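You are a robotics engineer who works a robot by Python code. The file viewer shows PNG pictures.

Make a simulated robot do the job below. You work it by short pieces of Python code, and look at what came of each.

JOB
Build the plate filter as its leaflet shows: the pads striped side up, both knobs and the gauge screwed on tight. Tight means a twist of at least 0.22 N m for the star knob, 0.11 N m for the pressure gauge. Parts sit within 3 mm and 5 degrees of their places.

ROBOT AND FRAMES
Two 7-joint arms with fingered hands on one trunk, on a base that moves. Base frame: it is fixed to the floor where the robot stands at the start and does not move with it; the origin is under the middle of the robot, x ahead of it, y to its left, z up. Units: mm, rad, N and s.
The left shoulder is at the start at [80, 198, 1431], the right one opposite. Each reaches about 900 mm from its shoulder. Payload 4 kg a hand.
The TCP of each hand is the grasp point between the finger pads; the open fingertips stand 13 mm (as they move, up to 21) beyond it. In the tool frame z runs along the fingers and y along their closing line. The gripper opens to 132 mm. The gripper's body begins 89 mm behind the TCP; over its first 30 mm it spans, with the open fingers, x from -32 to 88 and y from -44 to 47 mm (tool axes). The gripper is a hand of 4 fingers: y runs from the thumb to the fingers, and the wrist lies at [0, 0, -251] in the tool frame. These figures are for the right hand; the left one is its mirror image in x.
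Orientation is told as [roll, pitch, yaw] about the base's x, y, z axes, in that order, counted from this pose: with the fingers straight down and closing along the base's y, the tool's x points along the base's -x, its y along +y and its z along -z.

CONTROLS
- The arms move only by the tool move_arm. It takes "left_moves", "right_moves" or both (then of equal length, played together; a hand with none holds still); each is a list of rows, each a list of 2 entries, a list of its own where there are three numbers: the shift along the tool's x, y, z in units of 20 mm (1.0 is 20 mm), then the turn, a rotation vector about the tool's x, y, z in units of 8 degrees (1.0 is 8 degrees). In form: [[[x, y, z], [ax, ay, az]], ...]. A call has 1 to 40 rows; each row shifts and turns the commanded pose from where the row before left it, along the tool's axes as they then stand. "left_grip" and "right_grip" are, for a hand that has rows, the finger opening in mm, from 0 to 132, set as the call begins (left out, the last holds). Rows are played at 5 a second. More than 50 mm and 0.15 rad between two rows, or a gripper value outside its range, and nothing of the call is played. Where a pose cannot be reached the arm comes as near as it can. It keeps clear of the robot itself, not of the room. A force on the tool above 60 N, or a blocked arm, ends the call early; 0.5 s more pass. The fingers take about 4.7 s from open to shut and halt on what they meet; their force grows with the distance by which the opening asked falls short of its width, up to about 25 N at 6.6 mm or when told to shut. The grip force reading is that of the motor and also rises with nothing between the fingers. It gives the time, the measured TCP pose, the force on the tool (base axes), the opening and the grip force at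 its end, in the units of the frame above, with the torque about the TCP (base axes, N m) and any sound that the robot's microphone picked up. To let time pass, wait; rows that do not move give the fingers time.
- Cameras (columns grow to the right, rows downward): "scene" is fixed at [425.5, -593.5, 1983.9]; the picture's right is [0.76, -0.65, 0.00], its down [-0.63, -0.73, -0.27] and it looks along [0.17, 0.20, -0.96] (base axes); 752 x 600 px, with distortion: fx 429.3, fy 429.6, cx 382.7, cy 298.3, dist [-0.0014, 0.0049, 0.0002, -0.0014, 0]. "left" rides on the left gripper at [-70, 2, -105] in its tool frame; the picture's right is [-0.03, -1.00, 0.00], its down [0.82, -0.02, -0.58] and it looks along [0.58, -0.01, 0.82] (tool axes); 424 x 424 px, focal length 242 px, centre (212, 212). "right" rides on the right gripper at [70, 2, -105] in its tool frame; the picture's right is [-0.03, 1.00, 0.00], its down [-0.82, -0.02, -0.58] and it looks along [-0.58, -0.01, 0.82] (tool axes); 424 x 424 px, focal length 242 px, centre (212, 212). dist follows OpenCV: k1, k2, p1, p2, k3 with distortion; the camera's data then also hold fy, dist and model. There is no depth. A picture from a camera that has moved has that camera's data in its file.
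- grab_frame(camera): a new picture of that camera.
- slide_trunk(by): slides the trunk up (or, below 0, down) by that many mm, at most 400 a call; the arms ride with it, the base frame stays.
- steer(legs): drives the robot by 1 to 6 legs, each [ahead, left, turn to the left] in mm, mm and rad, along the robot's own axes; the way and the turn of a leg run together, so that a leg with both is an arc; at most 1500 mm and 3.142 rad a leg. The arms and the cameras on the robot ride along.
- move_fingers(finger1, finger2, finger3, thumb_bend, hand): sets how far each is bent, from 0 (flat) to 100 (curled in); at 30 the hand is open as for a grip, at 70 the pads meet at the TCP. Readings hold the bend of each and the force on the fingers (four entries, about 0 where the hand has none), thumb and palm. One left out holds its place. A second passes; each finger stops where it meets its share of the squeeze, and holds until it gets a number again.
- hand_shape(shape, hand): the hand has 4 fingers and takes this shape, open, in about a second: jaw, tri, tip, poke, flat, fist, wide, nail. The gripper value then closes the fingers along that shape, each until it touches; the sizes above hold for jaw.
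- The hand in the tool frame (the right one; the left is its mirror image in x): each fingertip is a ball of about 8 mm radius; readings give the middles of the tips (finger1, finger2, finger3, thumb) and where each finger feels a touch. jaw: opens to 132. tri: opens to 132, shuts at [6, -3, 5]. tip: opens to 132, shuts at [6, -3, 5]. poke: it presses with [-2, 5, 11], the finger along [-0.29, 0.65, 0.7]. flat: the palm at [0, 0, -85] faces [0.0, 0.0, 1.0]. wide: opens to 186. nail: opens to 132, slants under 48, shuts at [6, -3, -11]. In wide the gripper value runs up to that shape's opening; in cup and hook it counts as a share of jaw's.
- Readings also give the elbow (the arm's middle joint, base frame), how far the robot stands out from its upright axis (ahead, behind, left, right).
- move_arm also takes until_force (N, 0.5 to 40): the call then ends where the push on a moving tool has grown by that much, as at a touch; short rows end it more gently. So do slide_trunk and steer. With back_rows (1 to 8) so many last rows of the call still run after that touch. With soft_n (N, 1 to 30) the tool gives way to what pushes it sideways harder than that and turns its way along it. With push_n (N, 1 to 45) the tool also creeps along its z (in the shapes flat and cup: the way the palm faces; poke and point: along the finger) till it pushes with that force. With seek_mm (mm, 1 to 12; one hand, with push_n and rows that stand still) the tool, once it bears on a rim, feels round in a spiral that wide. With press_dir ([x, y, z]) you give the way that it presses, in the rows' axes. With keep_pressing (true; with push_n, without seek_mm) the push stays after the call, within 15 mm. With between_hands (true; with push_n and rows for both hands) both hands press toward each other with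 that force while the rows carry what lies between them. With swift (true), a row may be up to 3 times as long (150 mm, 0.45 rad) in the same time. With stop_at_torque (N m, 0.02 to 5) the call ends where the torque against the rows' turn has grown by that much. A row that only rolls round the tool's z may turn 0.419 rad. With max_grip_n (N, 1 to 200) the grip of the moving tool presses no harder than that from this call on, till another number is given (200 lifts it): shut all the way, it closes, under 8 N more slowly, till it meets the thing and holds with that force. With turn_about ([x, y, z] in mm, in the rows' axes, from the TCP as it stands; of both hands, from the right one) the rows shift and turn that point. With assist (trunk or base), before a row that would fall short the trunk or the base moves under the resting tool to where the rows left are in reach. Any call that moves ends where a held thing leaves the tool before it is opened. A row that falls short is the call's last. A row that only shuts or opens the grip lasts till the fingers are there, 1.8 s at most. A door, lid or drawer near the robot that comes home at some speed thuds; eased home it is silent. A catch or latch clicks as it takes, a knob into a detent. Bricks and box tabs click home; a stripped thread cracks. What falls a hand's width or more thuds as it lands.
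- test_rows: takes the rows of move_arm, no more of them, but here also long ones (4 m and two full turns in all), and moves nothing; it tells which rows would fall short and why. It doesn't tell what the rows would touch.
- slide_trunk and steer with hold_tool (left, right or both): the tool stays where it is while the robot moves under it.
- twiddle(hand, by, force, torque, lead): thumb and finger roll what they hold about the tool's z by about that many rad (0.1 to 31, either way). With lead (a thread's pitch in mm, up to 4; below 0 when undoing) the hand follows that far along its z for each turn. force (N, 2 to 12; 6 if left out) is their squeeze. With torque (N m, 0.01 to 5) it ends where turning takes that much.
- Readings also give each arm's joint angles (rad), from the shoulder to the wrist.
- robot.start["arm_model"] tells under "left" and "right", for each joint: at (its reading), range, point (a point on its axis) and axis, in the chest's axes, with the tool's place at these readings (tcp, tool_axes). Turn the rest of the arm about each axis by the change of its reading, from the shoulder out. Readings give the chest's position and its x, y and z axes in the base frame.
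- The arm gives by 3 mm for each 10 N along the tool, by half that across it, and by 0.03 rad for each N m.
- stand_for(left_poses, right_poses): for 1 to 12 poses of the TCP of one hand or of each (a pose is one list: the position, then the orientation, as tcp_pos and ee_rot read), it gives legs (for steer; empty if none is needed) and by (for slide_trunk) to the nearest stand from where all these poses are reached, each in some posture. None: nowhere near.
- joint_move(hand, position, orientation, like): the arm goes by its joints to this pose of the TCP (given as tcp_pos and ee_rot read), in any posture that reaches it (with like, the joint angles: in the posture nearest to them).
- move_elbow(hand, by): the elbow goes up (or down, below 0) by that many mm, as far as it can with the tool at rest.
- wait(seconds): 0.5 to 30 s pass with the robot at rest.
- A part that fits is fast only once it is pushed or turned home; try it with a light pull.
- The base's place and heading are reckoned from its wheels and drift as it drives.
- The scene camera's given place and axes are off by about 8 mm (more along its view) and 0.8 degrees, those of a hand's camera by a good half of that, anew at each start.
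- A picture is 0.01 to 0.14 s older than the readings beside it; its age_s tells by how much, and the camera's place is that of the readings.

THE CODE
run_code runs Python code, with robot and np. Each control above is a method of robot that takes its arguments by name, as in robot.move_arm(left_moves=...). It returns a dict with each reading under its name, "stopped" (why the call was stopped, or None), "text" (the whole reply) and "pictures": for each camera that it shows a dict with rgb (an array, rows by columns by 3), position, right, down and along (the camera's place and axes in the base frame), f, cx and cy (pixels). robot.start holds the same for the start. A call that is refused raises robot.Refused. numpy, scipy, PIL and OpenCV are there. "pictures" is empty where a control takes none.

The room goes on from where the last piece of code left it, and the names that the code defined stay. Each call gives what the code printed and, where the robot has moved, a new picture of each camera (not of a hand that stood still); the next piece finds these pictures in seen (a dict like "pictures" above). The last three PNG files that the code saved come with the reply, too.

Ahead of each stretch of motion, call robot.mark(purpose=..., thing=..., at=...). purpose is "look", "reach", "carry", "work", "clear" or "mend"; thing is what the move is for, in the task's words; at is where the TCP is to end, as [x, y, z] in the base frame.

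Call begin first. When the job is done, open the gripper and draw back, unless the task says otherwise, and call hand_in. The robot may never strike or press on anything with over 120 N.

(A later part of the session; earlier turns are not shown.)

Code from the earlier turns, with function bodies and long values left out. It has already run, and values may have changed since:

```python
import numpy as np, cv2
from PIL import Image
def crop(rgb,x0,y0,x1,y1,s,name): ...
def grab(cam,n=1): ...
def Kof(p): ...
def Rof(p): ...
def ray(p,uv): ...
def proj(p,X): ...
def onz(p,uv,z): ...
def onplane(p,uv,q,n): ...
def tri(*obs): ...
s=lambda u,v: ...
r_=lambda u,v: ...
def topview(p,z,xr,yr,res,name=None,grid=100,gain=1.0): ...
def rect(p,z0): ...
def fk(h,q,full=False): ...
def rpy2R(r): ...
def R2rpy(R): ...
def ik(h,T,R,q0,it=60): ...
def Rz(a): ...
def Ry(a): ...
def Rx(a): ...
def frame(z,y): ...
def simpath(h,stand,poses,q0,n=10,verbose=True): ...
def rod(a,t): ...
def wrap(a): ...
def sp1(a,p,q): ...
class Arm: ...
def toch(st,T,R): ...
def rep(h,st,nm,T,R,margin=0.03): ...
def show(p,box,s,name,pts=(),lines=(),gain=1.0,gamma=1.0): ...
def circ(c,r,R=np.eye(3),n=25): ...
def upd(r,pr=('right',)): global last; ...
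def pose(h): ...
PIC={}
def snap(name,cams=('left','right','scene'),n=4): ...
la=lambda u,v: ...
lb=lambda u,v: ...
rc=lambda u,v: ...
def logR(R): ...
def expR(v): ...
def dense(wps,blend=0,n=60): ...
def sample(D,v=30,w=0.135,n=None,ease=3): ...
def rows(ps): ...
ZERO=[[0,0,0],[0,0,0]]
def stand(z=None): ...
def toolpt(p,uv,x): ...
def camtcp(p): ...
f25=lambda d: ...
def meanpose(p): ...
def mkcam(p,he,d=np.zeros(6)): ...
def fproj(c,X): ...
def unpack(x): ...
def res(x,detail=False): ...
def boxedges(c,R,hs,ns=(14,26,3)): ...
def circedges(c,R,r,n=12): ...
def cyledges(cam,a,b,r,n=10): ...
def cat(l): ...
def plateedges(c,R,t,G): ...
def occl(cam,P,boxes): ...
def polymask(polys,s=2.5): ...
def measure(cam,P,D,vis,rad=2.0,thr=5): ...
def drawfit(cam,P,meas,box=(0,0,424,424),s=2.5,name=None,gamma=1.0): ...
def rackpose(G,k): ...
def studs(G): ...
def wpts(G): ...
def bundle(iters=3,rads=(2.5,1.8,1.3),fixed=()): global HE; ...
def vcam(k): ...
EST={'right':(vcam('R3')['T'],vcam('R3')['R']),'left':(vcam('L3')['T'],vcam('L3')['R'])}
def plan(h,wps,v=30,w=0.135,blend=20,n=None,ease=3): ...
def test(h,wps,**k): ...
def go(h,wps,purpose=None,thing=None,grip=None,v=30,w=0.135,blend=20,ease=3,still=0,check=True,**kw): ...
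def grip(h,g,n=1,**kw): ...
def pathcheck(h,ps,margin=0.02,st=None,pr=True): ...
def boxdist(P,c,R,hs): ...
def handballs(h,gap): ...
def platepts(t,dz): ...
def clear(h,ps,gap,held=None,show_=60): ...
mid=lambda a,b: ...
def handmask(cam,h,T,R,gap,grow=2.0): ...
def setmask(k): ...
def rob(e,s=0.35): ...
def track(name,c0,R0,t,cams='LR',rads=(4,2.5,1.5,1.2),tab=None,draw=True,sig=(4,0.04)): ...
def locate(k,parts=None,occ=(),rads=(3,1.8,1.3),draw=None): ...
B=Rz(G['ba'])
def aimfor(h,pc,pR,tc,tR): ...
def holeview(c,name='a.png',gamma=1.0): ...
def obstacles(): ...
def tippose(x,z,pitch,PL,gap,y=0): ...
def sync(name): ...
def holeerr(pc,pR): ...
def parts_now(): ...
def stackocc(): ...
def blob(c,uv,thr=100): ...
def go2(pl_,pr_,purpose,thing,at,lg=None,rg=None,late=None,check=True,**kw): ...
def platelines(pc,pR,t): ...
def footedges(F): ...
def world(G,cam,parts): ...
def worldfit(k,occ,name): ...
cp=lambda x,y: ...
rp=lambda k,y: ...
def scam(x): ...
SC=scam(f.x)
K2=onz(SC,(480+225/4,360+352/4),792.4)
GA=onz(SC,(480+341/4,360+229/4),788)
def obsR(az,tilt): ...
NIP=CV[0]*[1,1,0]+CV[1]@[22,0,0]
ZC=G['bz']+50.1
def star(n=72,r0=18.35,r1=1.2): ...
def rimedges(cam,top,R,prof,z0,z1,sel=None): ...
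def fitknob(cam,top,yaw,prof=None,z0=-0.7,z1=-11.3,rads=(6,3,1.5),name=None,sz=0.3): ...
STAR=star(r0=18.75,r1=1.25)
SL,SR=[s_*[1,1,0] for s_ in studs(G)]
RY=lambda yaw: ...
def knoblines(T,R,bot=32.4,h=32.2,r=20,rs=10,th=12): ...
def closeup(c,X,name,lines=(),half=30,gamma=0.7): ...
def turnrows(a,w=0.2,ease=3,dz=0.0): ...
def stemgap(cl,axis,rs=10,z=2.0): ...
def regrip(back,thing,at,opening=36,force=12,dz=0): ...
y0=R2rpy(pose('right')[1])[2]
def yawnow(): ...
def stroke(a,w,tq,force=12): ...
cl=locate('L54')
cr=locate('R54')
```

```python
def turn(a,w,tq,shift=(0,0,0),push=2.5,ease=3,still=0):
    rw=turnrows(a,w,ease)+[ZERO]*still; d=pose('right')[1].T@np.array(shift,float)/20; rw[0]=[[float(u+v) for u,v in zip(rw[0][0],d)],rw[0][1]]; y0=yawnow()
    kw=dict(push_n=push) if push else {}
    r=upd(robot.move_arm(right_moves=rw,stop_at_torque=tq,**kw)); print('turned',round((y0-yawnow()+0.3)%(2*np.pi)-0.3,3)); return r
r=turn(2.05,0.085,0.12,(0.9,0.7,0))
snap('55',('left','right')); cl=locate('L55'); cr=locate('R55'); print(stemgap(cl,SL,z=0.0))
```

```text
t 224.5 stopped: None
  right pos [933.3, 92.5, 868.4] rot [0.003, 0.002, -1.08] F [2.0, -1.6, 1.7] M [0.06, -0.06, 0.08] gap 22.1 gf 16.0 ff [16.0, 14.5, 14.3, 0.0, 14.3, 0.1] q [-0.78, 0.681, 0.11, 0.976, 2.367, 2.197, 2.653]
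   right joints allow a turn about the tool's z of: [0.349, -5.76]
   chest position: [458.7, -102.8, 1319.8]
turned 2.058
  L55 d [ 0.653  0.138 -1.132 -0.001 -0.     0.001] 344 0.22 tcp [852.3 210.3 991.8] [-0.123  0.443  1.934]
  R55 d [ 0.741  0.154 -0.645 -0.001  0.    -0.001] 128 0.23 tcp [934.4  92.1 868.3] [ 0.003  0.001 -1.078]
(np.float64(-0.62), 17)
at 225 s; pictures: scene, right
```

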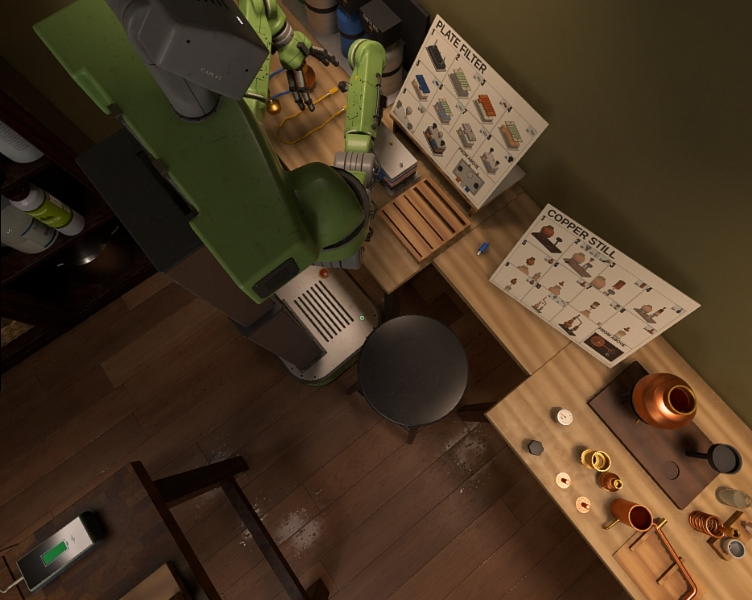

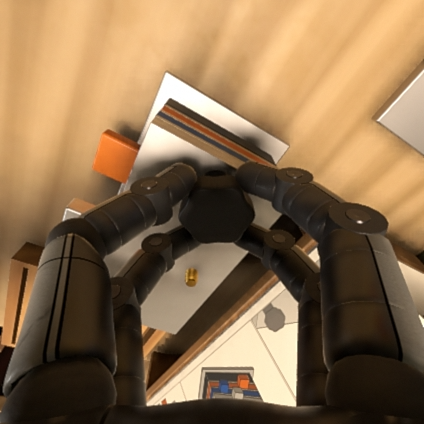

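```python
r=regrip(3.14,'star knob',SL+[0,0,871],dz=-2.5)
upd(robot.move_arm(right_moves=[ZERO],right_grip=0,max_grip_n=18))
r=turn(3.1,0.05,0.27,push=2)
snap('56',('left','right')); cl=locate('L56'); cr=locate('R56'); print(stemgap(cl,SL,z=-0.5))
closeup(cr,SL+[0,0,872],'c.png',knoblines(cr['T'],cr['R']),55,0.5)
```

```text
t 225.9 stopped: None
  right pos [933.1, 93.3, 868.2] rot [0.003, 0.001, -1.076] F [0.3, 0.5, 0.3] M [0.0, -0.01, 0.02] gap 36.5 gf 0.0 ff [0.0, 0.0, 0.1, 0.0, 0.1, 0.1] q [-0.78, 0.684, 0.108, 0.972, 2.37, 2.192, 2.655]
   right joints allow a turn about the tool's z of: [0.349, -5.76]
   chest position: [458.5, -102.3, 1319.8]
  tips [[18.3, 26.0, 5.2], [-18.3, 27.0, 6.2], [-18.7, -27.5, 5.3], [19.0, -26.2, 4.8]]
t 228.6 stopped: None
  right pos [933.4, 92.1, 868.9] rot [0.0, -0.008, 2.066] F [-0.1, 1.6, -0.6] M [0.0, -0.01, 0.03] gap 35.9 gf 0.0 ff [0.0, 0.0, 0.1, 0.0, 0.0, 0.0] q [-0.778, 0.583, 0.384, 0.752, 2.419, 2.121, -0.445]
   right joints allow a turn about the tool's z of: [3.491, -2.618]
   chest position: [458.5, -102.3, 1319.9]
t 229.9 stopped: None
  right pos [934.3, 93.1, 871.1] rot [-0.002, -0.006, 2.063] F [-0.5, 0.4, -0.2] M [-0.03, 0.0, 0.04] gap 19.2 gf 12.8 ff [11.2, 11.3, 9.2, 0.1, 11.4, 0.0] q [-0.778, 0.583, 0.382, 0.752, 2.419, 2.121, -0.445]
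   right joints allow a turn about the tool's z of: [3.491, -2.618]
   chest position: [457.7, -101.8, 1321.0]
Traceback (most recent call last):
  File "code78", line 4, in <module>
    r=turn(3.1,0.05,0.27,push=2)
  File "code77", line 5, in turn
    r=upd(robot.move_arm(right_moves=rw,stop_at_torque=tq,**kw)); print('turned',round((y0-yawnow()+0.3)%(2*np.pi)-0.3,3)); return r
          ~~~~~~~~~~~~~~^^^^^^^^^^^^^^^^^^^^^^^^^^^^^^^^^^^^^^^
Refused: the rows must be a list of 1 to 40 entries
at 230 s; pictures: scene, right
```

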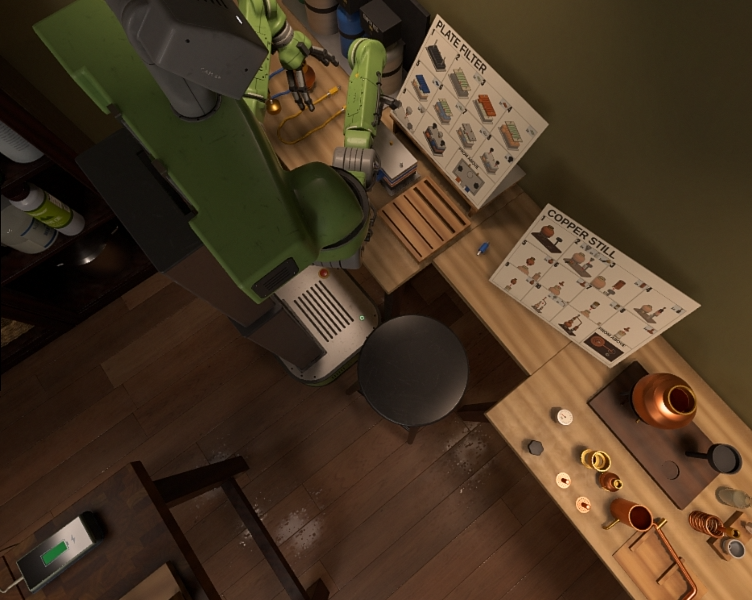

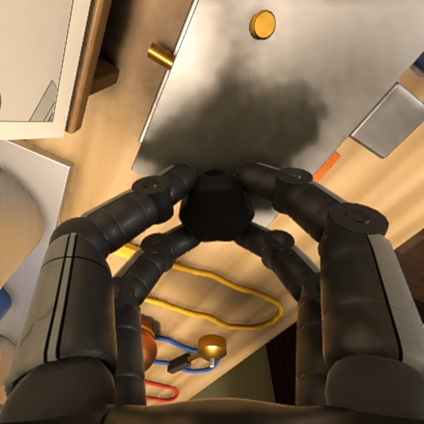

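```python
snap('56a',('right',))
r=turn(1.85,0.05,0.27,push=2)
snap('56',('left','right')); cl=locate('L56'); cr=locate('R56'); print(stemgap(cl,SL,z=-0.5))
Image.fromarray(np.hstack([show(PIC[k],(160,150,275,260),5,None,gamma=0.5) for k in ('R56a','R56')])).save('c.png')
```

```text
t 238.3 stopped: None
  right pos [935.2, 92.2, 869.3] rot [0.002, -0.002, 0.213] F [3.7, 0.4, 0.7] M [0.0, -0.02, 0.05] gap 19.1 gf 17.9 ff [15.9, 17.4, 16.4, 0.0, 16.9, 0.1] q [-0.78, 0.641, 0.211, 0.901, 2.381, 2.176, 1.377]
   right joints allow a turn about the tool's z of: [1.571, -4.538]
   chest position: [458.9, -102.8, 1319.6]
turned 1.85
  L56 d [ 0.704  0.174 -1.078 -0.001 -0.001  0.001] 340 0.23 tcp [852.7 210.9 991.5] [-0.123  0.443  1.934]
  R56 d [-0.414  0.188  0.044  0.     0.    -0.001] 114 0.36 tcp [934.1  92.7 869. ] [ 0.003 -0.002  0.211]
(np.float64(-0.81), 17)
at 238 s; pictures: scene, right, c.png
```

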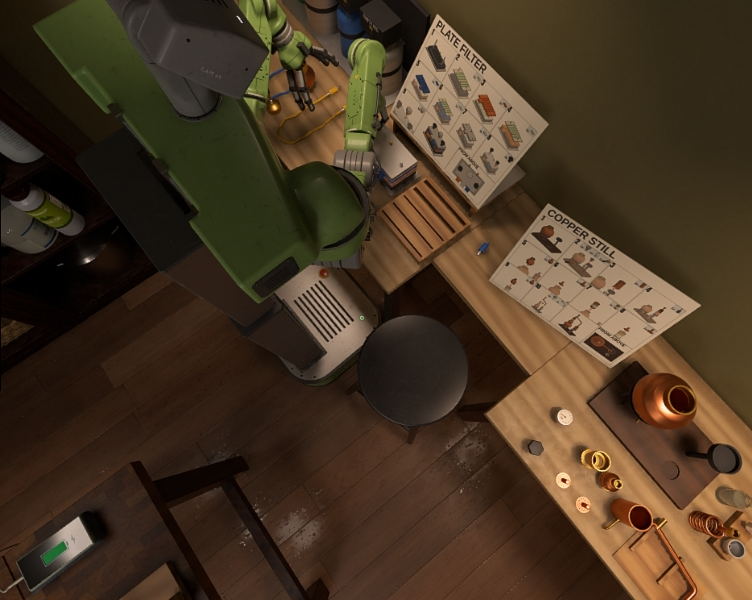

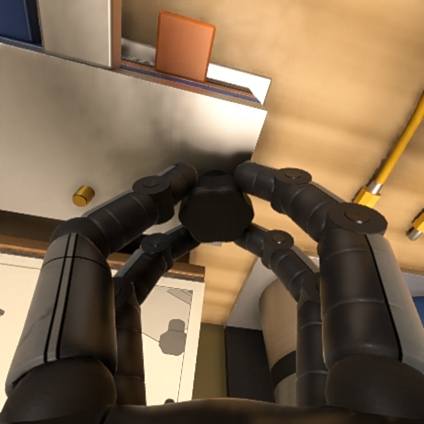

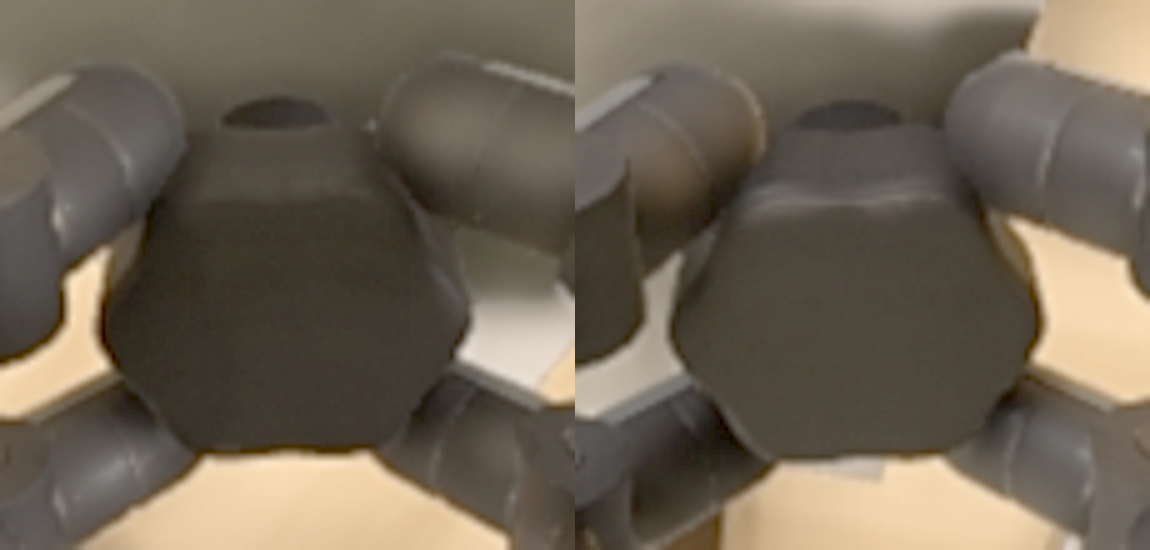

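```python
r=turn(1.35,0.06,0.25,(0.6,0,0),push=2)
if r['stopped'] is None:
    r=regrip(3.14,'star knob',SL+[0,0,871],dz=-1.5)
    upd(robot.move_arm(right_moves=[ZERO],right_grip=0,max_grip_n=18)); snap('57a',('right',))
    r=turn(2.2,0.06,0.27,push=2)
snap('57',('left','right')); cl=locate('L57'); cr=locate('R57'); print(stemgap(cl,SL,z=-0.5))
Image.fromarray(np.hstack([show(PIC[k],(160,150,275,260),5,None,gamma=0.5) for k in ('R57a' if 'R57a' in PIC else 'R56','R57')])).save('c.png')
```

```text
t 243.9 stopped: None
  right pos [934.8, 92.2, 868.2] rot [0.002, 0.004, -1.137] F [0.5, -4.0, 1.7] M [-0.11, -0.03, 0.05] gap 19.9 gf 18.1 ff [16.9, 17.9, 18.4, 0.0, 17.6, 0.0] q [-0.778, 0.686, 0.106, 0.97, 2.372, 2.194, 2.714]
   right joints allow a turn about the tool's z of: [0.175, -5.934]
   chest position: [457.4, -104.2, 1320.3]
turned 1.35
t 246.1 stopped: None
  right pos [934.9, 91.7, 868.0] rot [0.0, 0.004, -1.137] F [0.0, 0.8, 0.5] M [0.02, 0.0, 0.03] gap 38.0 gf 0.1 ff [0.0, 0.0, 0.0, 0.0, 0.1, 0.1] q [-0.777, 0.684, 0.11, 0.972, 2.37, 2.197, 2.71]
   right joints allow a turn about the tool's z of: [0.175, -5.934]
   chest position: [457.6, -102.2, 1320.3]
  tips [[18.3, 26.5, 5.3], [-17.7, 25.5, 5.2], [-17.9, -25.9, 4.8], [18.5, -26.0, 5.2]]
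t 248.5 stopped: None
  right pos [935.4, 92.9, 869.2] rot [-0.004, -0.007, 2.007] F [-1.3, 0.0, 0.2] M [-0.02, 0.01, 0.0] gap 37.4 gf 0.1 ff [0.0, 0.0, 0.0, 0.0, 0.0, 0.0] q [-0.778, 0.576, 0.384, 0.759, 2.419, 2.115, -0.386]
   right joints allow a turn about the tool's z of: [3.316, -2.793]
   chest position: [457.7, -102.1, 1320.3]
t 250.0 stopped: None
  right pos [934.9, 93.0, 868.8] rot [-0.003, -0.007, 2.004] F [-1.7, -1.4, 0.7] M [0.0, 0.03, 0.05] gap 20.8 gf 16.5 ff [12.9, 14.5, 11.9, 0.1, 10.9, 0.0] q [-0.778, 0.576, 0.382, 0.761, 2.421, 2.115, -0.38]
   right joints allow a turn about the tool's z of: [3.316, -2.793]
   chest position: [457.4, -102.2, 1320.3]
t 259.1 stopped: None
  right pos [934.6, 91.5, 868.9] rot [0.004, 0.0, -0.195] F [-4.1, 0.0, 0.2] M [-0.04, 0.0, 0.2] gap 21.0 gf 17.8 ff [19.9, 15.0, 21.7, 0.1, 18.3, 0.2] q [-0.778, 0.658, 0.178, 0.916, 2.382, 2.175, 1.78]
   right joints allow a turn about the tool's z of: [1.222, -4.887]
   chest position: [456.6, -102.4, 1319.6]
turned 2.199
  L57 d [ 0.907  0.284 -1.093 -0.001 -0.     0.001] 333 0.21 tcp [852.1 210.6 992.1] [-0.124  0.443  1.934]
  R57 d [-0.038  1.366 -0.287 -0.001  0.    -0.   ] 130 0.41 tcp [933.9  92.9 868.2] [ 0.003  0.    -0.194]
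(np.float64(0.55), 14)
at 259 s; pictures: scene, right, c.png
```

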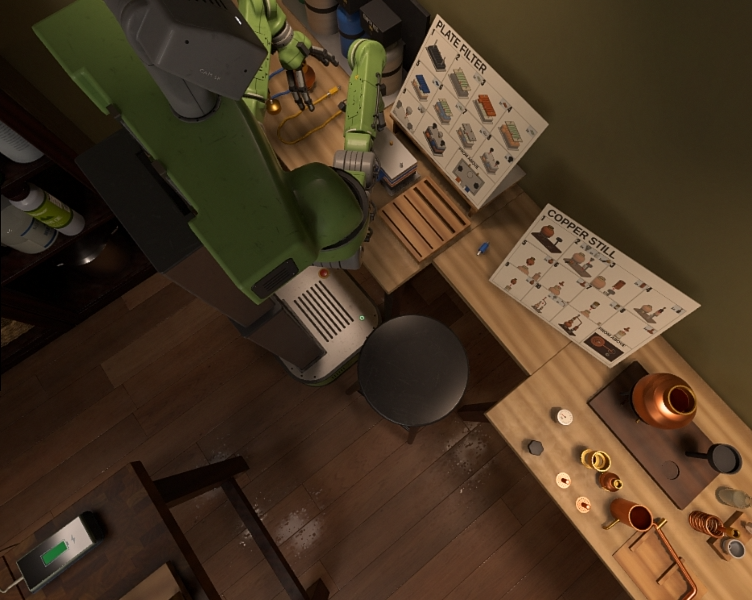

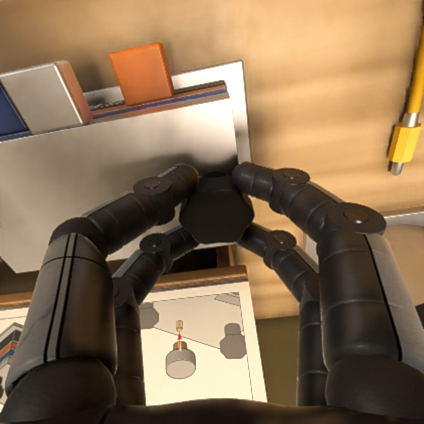

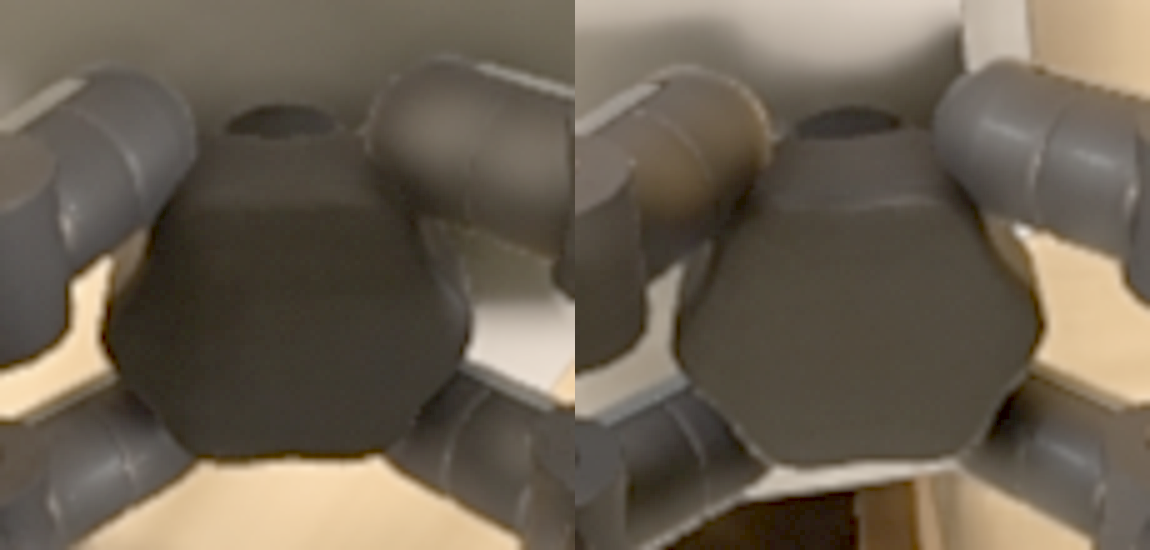

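```python
r=turn(1.0,0.035,0.13,(-0.5,0,0),push=None)
r=upd(robot.wait(seconds=0.5))
snap('58',('right',))
Image.fromarray(np.hstack([show(PIC[k],(160,150,275,260),5,None,gamma=0.5) for k in ('R57','R58')])).save('c.png')
```

```text
t 263.9 stopped: stopped in row 14 (right hand): the torque grew by the amount asked; the commanded pose is now the measured one
  right pos [934.5, 91.5, 868.9] rot [0.006, 0.002, -0.58] F [-3.0, -2.9, 0.6] M [-0.05, -0.02, 0.16] gap 21.0 gf 18.4 ff [20.4, 15.3, 22.5, 0.0, 17.1, 0.1] q [-0.78, 0.665, 0.152, 0.942, 2.379, 2.183, 2.162]
   right joints allow a turn about the tool's z of: [0.698, -5.236]
   chest position: [456.7, -102.8, 1319.7]
   stopped in row 14 (right hand): the torque grew by the amount asked; the commanded pose is now the measured one
turned 0.385
t 264.4 stopped: None
  right pos [934.4, 91.5, 868.9] rot [0.006, 0.002, -0.581] F [-2.6, -2.1, 1.1] M [-0.08, 0.04, 0.19] gap 21.0 gf 18.2 ff [19.7, 16.7, 23.5, 0.1, 20.2, 0.0] q [-0.78, 0.665, 0.152, 0.942, 2.379, 2.183, 2.166]
   chest position: [456.5, -102.9, 1319.7]
at 264 s; pictures: scene, right, c.png
```

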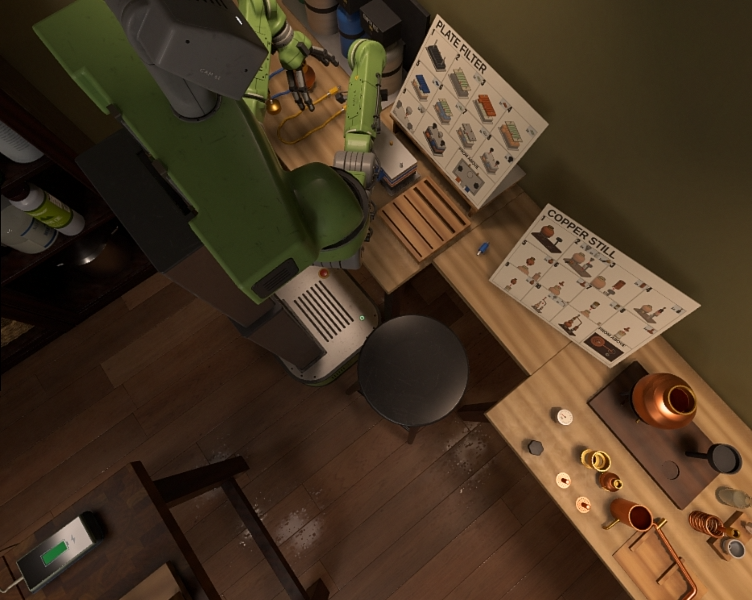

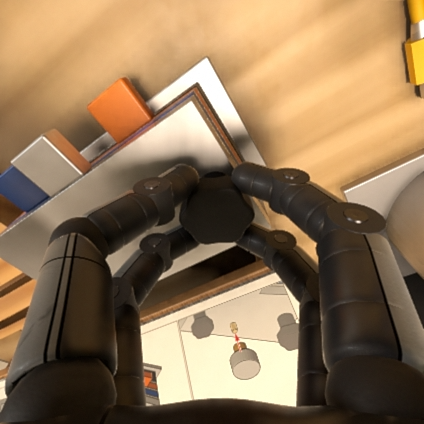

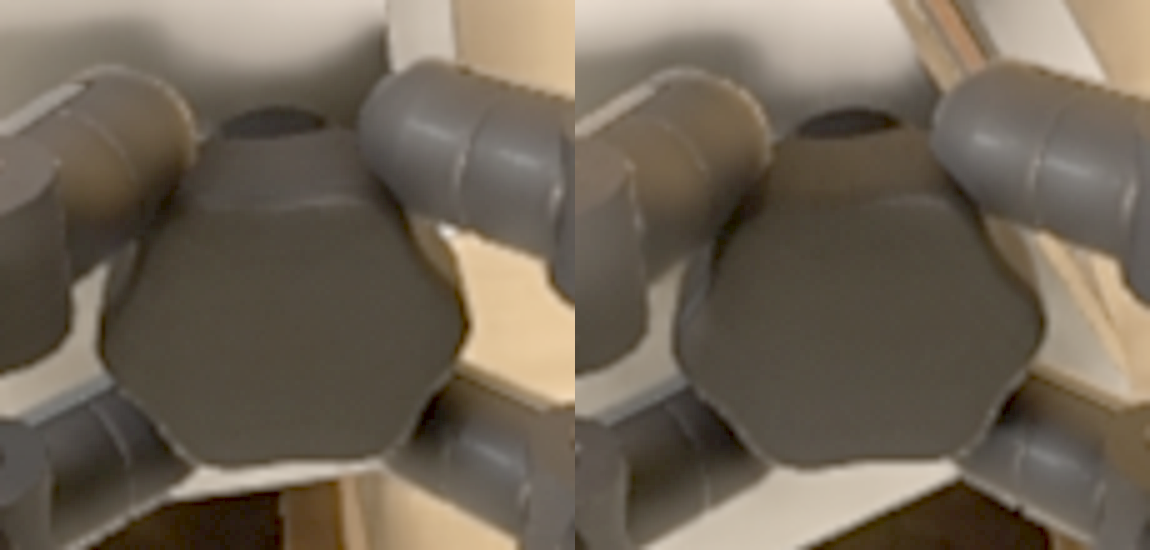

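```python
r=turn(0.15,0.03,0.28,(-0.3,-0.3,0),push=None,ease=1,still=3)
snap('59',('right',))
Image.fromarray(np.hstack([show(PIC[k],(160,150,275,260),5,None,gamma=0.5) for k in ('R58','R59')])).save('c.png')
```

```text
t 267.5 stopped: None
  right pos [934.2, 91.5, 868.9] rot [0.005, -0.001, -0.72] F [-2.0, -1.4, -0.2] M [-0.05, 0.01, 0.38] gap 20.6 gf 18.2 ff [22.8, 15.1, 27.5, 0.0, 19.3, 0.0] q [-0.78, 0.667, 0.143, 0.953, 2.374, 2.187, 2.3]
   right joints allow a turn about the tool's z of: [0.698, -5.411]
   chest position: [456.6, -102.8, 1319.7]
turned 0.139
at 267 s; pictures: scene, right, c.png
```

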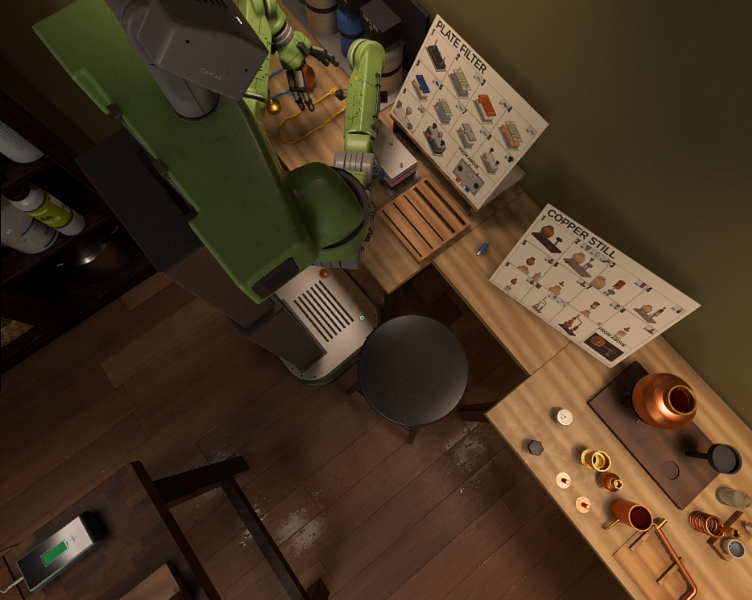

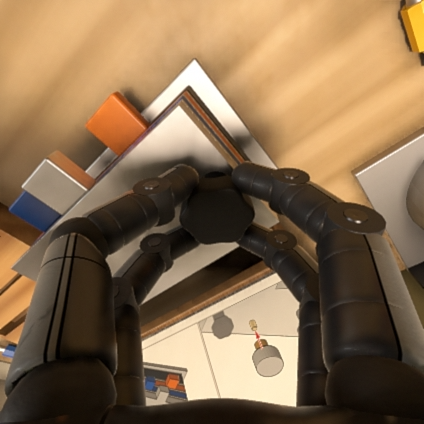

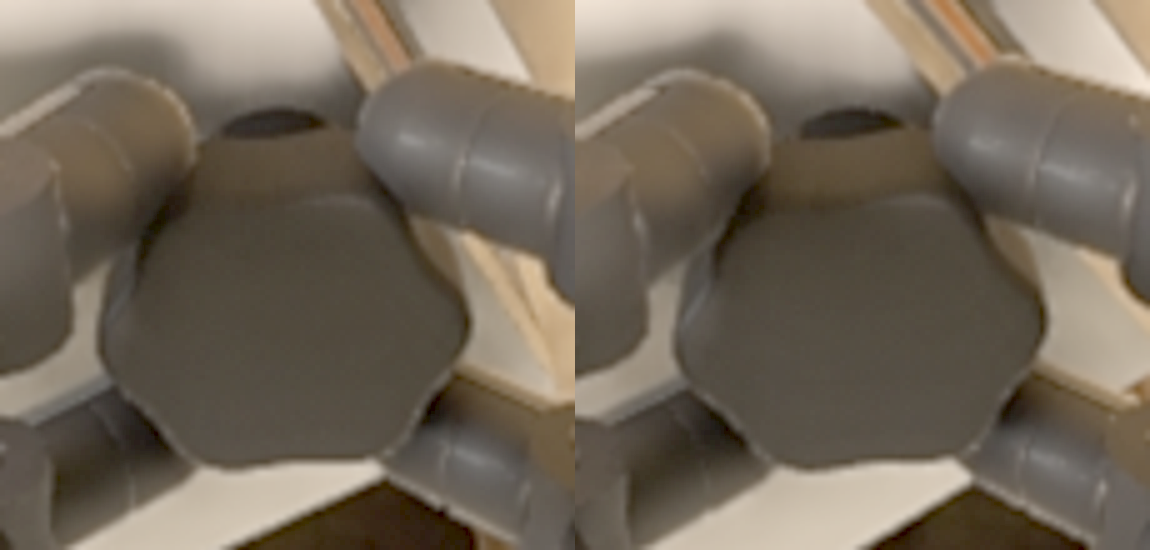

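```python
cr=locate('R59')
_ob2=obstacles; KN=[SL]
st0=onz(SC,(613,367),765); st1=onz(SC,(489,281),765); print('still leaflet foot',st0,st1,onz(SC,(613,367),810),onz(SC,(489,281),810))
def obstacles():
    o=_ob2(); o.pop('knob')
    for i,k in enumerate(KN): o['knob%d'%i]=(k+[0,0,ZC+16],B,np.array([20,20,16.5]))
    o['nip']=(NIP+[0,0,ZC+6],B,np.array([5,5,6]))
    a,b=onz(SC,(613,367),810),onz(SC,(489,281),810); e=(b-a)/np.linalg.norm(b-a); Rl=Rz(np.arctan2(-e[0],e[1]))@Ry(0.45)
    o['leaflet2']=((a+b)/2+Rl@[0,0,110],Rl,np.array([5,220,200]))
    o['table2']=(np.array([890,-1150,735.3]),B,np.array([270,390,25])); o['stool']=(np.array([560,-550,700]),B,np.array([165,165,35]))
    o['stillparts']=(np.array([740,-1100,810]),B,np.array([110,115,60])); o['pot']=(np.array([985,-1050,850]),B,np.array([90,90,90]))
    return o
robot.mark(purpose='clear',thing='star knob',at=[934.3,91.7,869.0])
r=grip('right',42,1)
EST['right']=(cr['T'],cr['R'])
K2=K2*[1,1,0]
W=[(SL+[0,0,915],cr['R']),((860,-170,925),RY(-1.95)),((770,-560,935),RY(-1.5)),(K2+[0,0,940],RY(-1.03))]
ps=plan('right',W,v=38,ease=5,blend=20); clear('right',ps[3:],42,None,70); print(len(ps),test('right',W,v=38,ease=5)[:300]); print([p[0].round() for p in ps[:5]])
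for z in (870,901,915): rep('right',stand(1205),f'SR {z}',SR+[0,0,z],RY(2.5))
for p in [(740,-650,850),(800,-480,850),(880,-280,880),(900,-200,900)]: rep('right',stand(1205),f'{p}',p,RY(0))
```

```text
R59 d [ 0.317  0.339  0.469  0.    -0.001  0.003] 248 0.41 tcp [932.8  91.4 868.8] [ 0.007 -0.002 -0.716]
still leaflet foot [ 995.112 -903.427  765.   ] [ 905.076 -492.706  765.   ] [ 974.011 -891.674  810.   ] [ 887.283 -496.044  810.   ]
t 268.7 stopped: None
  right pos [934.6, 91.7, 869.1] rot [0.007, 0.0, -0.728] F [0.9, -0.4, -0.3] M [-0.02, -0.01, 0.03] gap 44.4 gf 0.1 ff [0.1, 0.1, 0.0, 0.0, 0.0, 0.0] q [-0.78, 0.667, 0.143, 0.953, 2.374, 2.187, 2.313]
   right joints allow a turn about the tool's z of: [0.698, -5.411]
   chest position: [456.9, -102.5, 1319.7]
  tips [[17.6, 28.9, 5.5], [-18.0, 28.8, 4.9], [-17.9, -28.6, 4.1], [17.6, -30.1, 4.2]]
  clear ('hand', 'base') (np.float64(53.4), array([933.,  89., 907.]))
  clear ('hand', 'studL') (np.float64(43.1), array([930.,  78., 911.]))
  clear ('hand', 'lefthand') (np.float64(25.8), array([933.,  89., 907.]))
  clear ('hand', 'knob0') (np.float64(23.8), array([933.,  89., 907.]))
  clear ('hand', 'nip') (np.float64(53.9), array([911.,   8., 918.]))
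  clear ('hand', 'studR') (np.float64(51.0), array([888., -71., 921.]))
  clear ('hand', 'stillparts') (np.float64(68.1), array([ 669., -908.,  940.]))
34 right hand would fall short: row 16, 17, 18, 19, 20, 21, 22, 23, 24, 25, 26, 27, 28, 29, 30, 31, 32, 33 (row 16: the arm would meet the robot's body; short by 37.0 mm and 0.035 rad; another posture of the arm reaches the last pose; with assist the robot looks for a place from which the rows are in r
[array([933.,  91., 869.]), array([933.,  91., 874.]), array([933.,  92., 887.]), array([933.,  89., 907.]), array([927.,  65., 916.])]
  SR 870       phi 11..14 [-0.54 -0.09  1.59  0.38  2.23  2.4  -2.87] [-0.54 -0.08  1.49  0.52  2.15  2.51 -2.95]
  SR 901       none
  SR 915       none
  (740, -650, 850) phi 14..20 [ 1.04 -0.38  1.61  0.7   2.15  2.51 -2.03] [ 1.04 -0.29  1.36  0.96  1.93  2.77 -2.26]
  (800, -480, 850) phi 20..20 [ 0.6  -0.76  1.59  1.21  1.93  2.78 -1.81] [ 0.6  -0.76  1.59  1.21  1.93  2.78 -1.81]
  (880, -280, 880) none
  (900, -200, 900) none
at 269 s; pictures: scene, right
```

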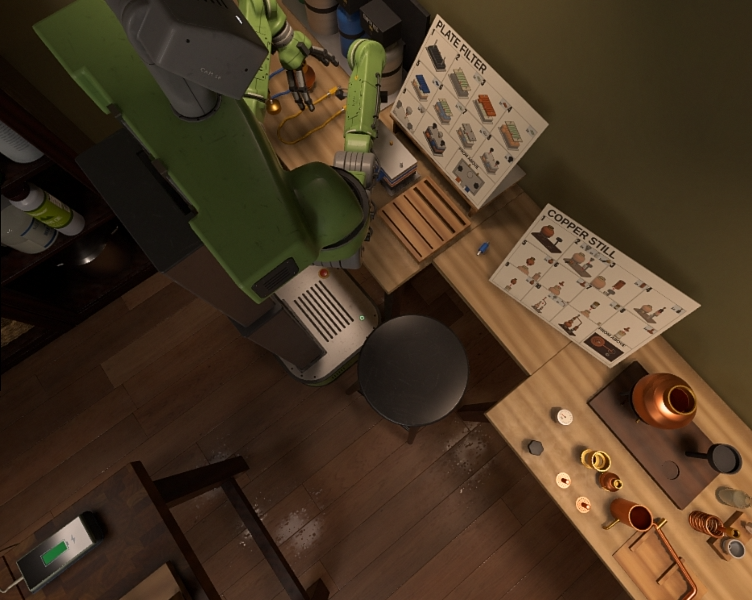

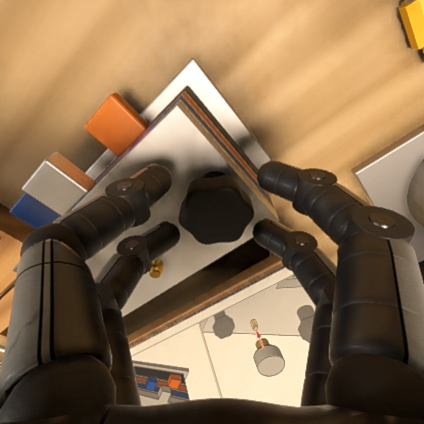

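```python
for mids in ([((895,-220,912),RY(-1.9)),((825,-540,895),RY(-1.5)),((745,-760,905),RY(-1.2))],[((910,-240,912),RY(-1.9)),((845,-540,900),RY(-1.5)),((755,-760,910),RY(-1.2))]):
    W=[(SL+[0,0,912],cr['R'])]+mids+[(K2+[0,0,935],RY(-1.03))]
    ps=plan('right',W,v=38,ease=5,blend=25); clear('right',ps[3:],44,None,70); t=test('right',W,v=38,ease=5,blend=25); print(len(ps),t[:250])
    if t.startswith('every'): break
```

```text
clear ('hand', 'base') (np.float64(52.4), array([933.,  85., 906.]))
  clear ('hand', 'studL') (np.float64(39.6), array([932.,  73., 909.]))
  clear ('hand', 'lefthand') (np.float64(28.8), array([933.,  85., 906.]))
  clear ('hand', 'knob0') (np.float64(21.8), array([933.,  85., 906.]))
  clear ('hand', 'nip') (np.float64(47.3), array([923.,   4., 912.]))
  clear ('hand', 'studR') (np.float64(41.4), array([919., -33., 912.]))
  clear ('hand', 'leaflet2') (np.float64(41.7), array([ 848., -436.,  901.]))
  clear ('hand', 'stillparts') (np.float64(64.1), array([ 669., -906.,  935.]))
34 every row is in reach
right fingertips at the last pose, as now bent (base frame): [[621.0, -886.0, 926.0], [652.0, -868.0, 926.0], [681.0, -919.0, 925.0], [650.0, -937.0, 925.0]]
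at 269 s; pictures: scene
```

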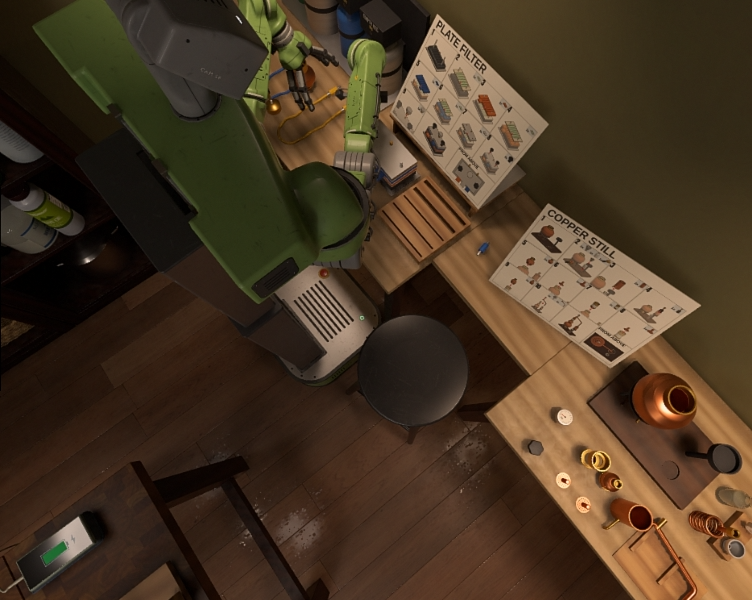

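```python
import re,json
def testend(h,rw):
    t=robot.test_rows(**{h+'_moves':rw})['text']; l=[x for x in t.split('\n') if x.startswith(h+' fingertips')][0]
    return t.startswith('every row'),np.array(json.loads(l.split(': ')[1])).mean(0)
EST['right']=((cr['T']+pose('right')[0])/2,pose('right')[1])
W[0]=(SL+[0,0,912],EST['right'][1])
print(testend('right',rows(plan('right',W,v=38,ease=5,blend=25))))
r=go('right',W,'reach','star knob',grip=50,v=38,ease=5,blend=25)
snap('60'); setmask('R60'); cr=vcam('R60')
show(cr,(0,0,424,424),2.5,'a.png',pts=[K2+[0,0,792.4],GA])
cl=locate('L60'); closeup(cl,SL+[0,-40,845],'b.png',[circ(SL+[0,0,ZC],10),circ(SL+[0,0,ZC+32.2],20)],60)
```

```text
(True, array([ 661.5 , -906.25,  927.  ]))
t 276.5 stopped: None
  right pos [661.2, -907.3, 931.8] rot [0.004, 0.002, 0.529] F [1.0, 0.1, 0.1] M [0.01, 0.0, 0.0] gap 51.6 gf 0.0 ff [0.0, 0.0, 0.0, 0.0, 0.0, 0.0] q [1.367, 0.981, 0.344, 0.258, 2.513, 1.932, -0.951]
   right joints allow a turn about the tool's z of: [4.014, -2.094]
   chest position: [457.4, -106.9, 1317.0]
  rows 33 reading - aim [-7.335  0.494 -3.2  ] [ 0.002  0.004 -0.012]
  L60 d [ 0.799  0.225 -0.79  -0.    -0.     0.001] 366 0.28 tcp [853.  208.4 992. ] [-0.122  0.442  1.934]
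at 276 s; pictures: scene, right, a.png, b.png
```

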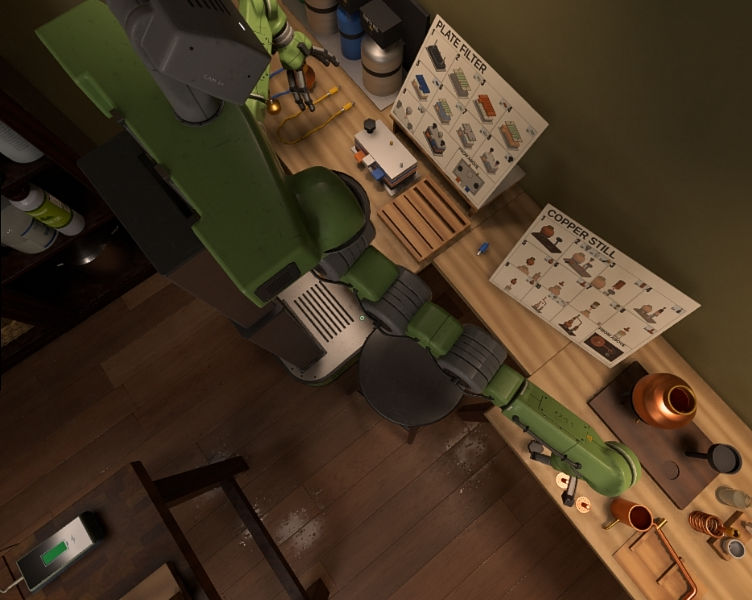

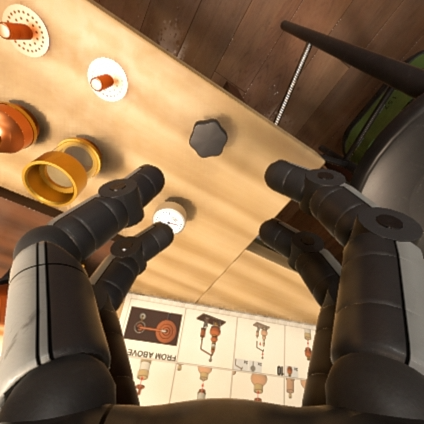

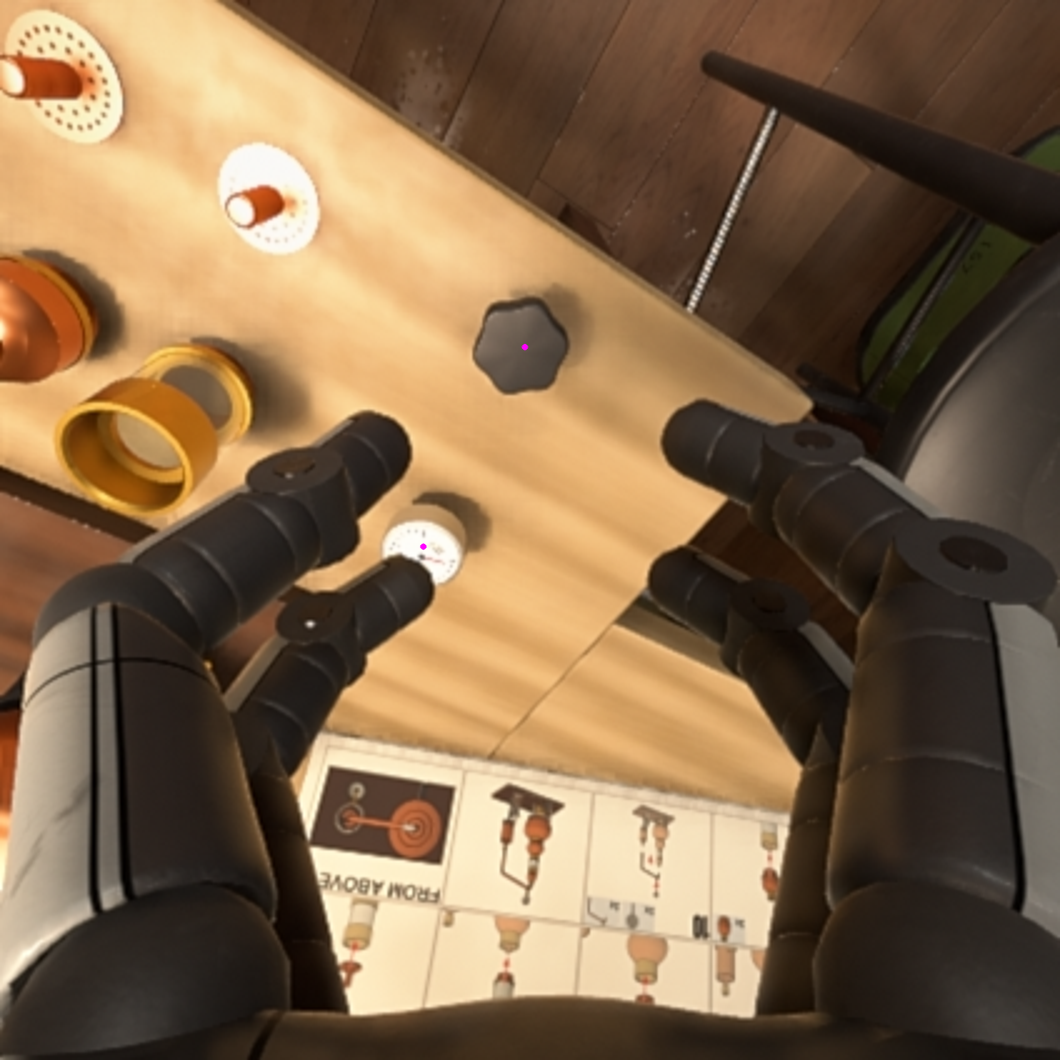

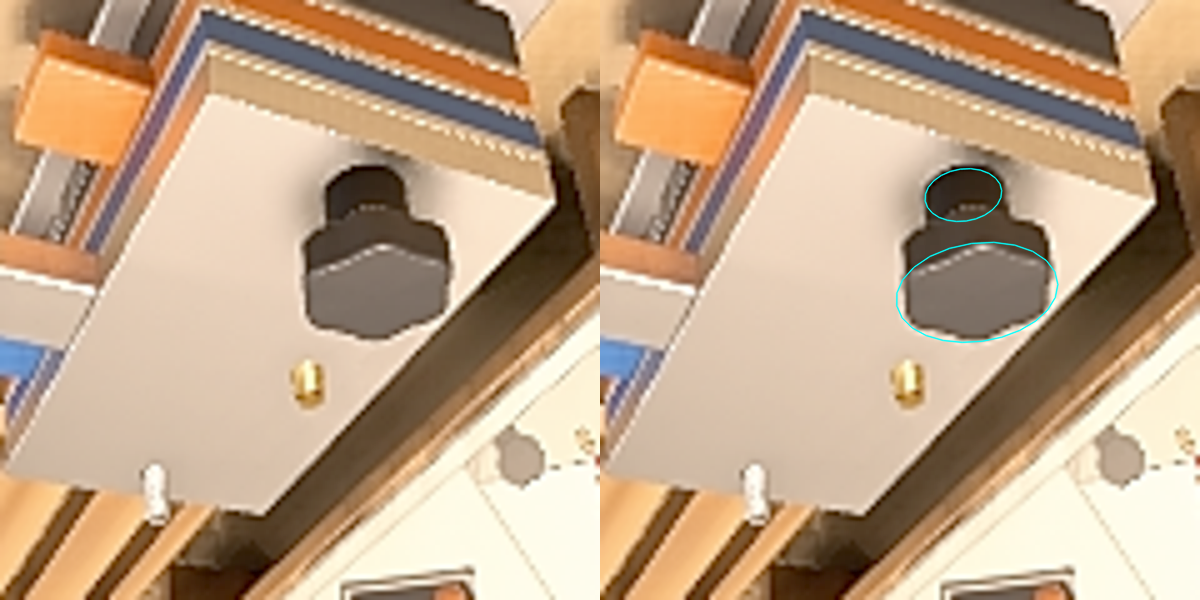

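```python
x=fitknob(cr,onz(cr,(520/2.5,349/2.5),792.4),0.05,prof=STAR,sz=10,rads=(3,2,1.5))
assert abs(x[2]-792.4)<6
robot.mark(purpose='reach',thing='star knob',at=[661.2,-907.3,820.0])
r=upd(robot.slide_trunk(by=-112),('left','right'))
snap('61',('right',)); setmask('R61'); cr=vcam('R61')
x=fitknob(cr,x[:3],x[3],prof=STAR,sz=10,name='a.png')
show(cr,(0,0,424,424),2.5,'b.png')
```

```text
knob fit [ 671.402 -908.272  791.186    0.112] 65 0.1 mean -0.0
t 278.3 stopped: None
  left pos [851.9, 209.8, 881.1] rot [-0.124, 0.441, 1.933] F [0.0, -0.1, -0.6] M [0.01, 0.0, -0.03] gap 131.6 gf 0.2 ff [0.0, 0.0, 0.0, 0.0, 0.0, 0.0] q [0.695, -0.66, 1.438, 1.319, 2.374, 2.857, -1.335]
  right pos [661.1, -906.9, 821.0] rot [0.007, -0.001, 0.529] F [0.0, 1.1, -0.4] M [-0.04, -0.02, -0.03] gap 51.6 gf 0.0 ff [0.1, 0.0, 0.0, 0.0, 0.1, 0.0] q [1.367, 0.979, 0.284, 0.335, 2.501, 1.957, -0.963]
   chest position: [455.8, -106.0, 1210.9]
  knob fit [ 670.749 -908.069  792.355    0.121] 63 0.13 mean -0.04
at 278 s; pictures: scene, right, left, a.png, b.png
```

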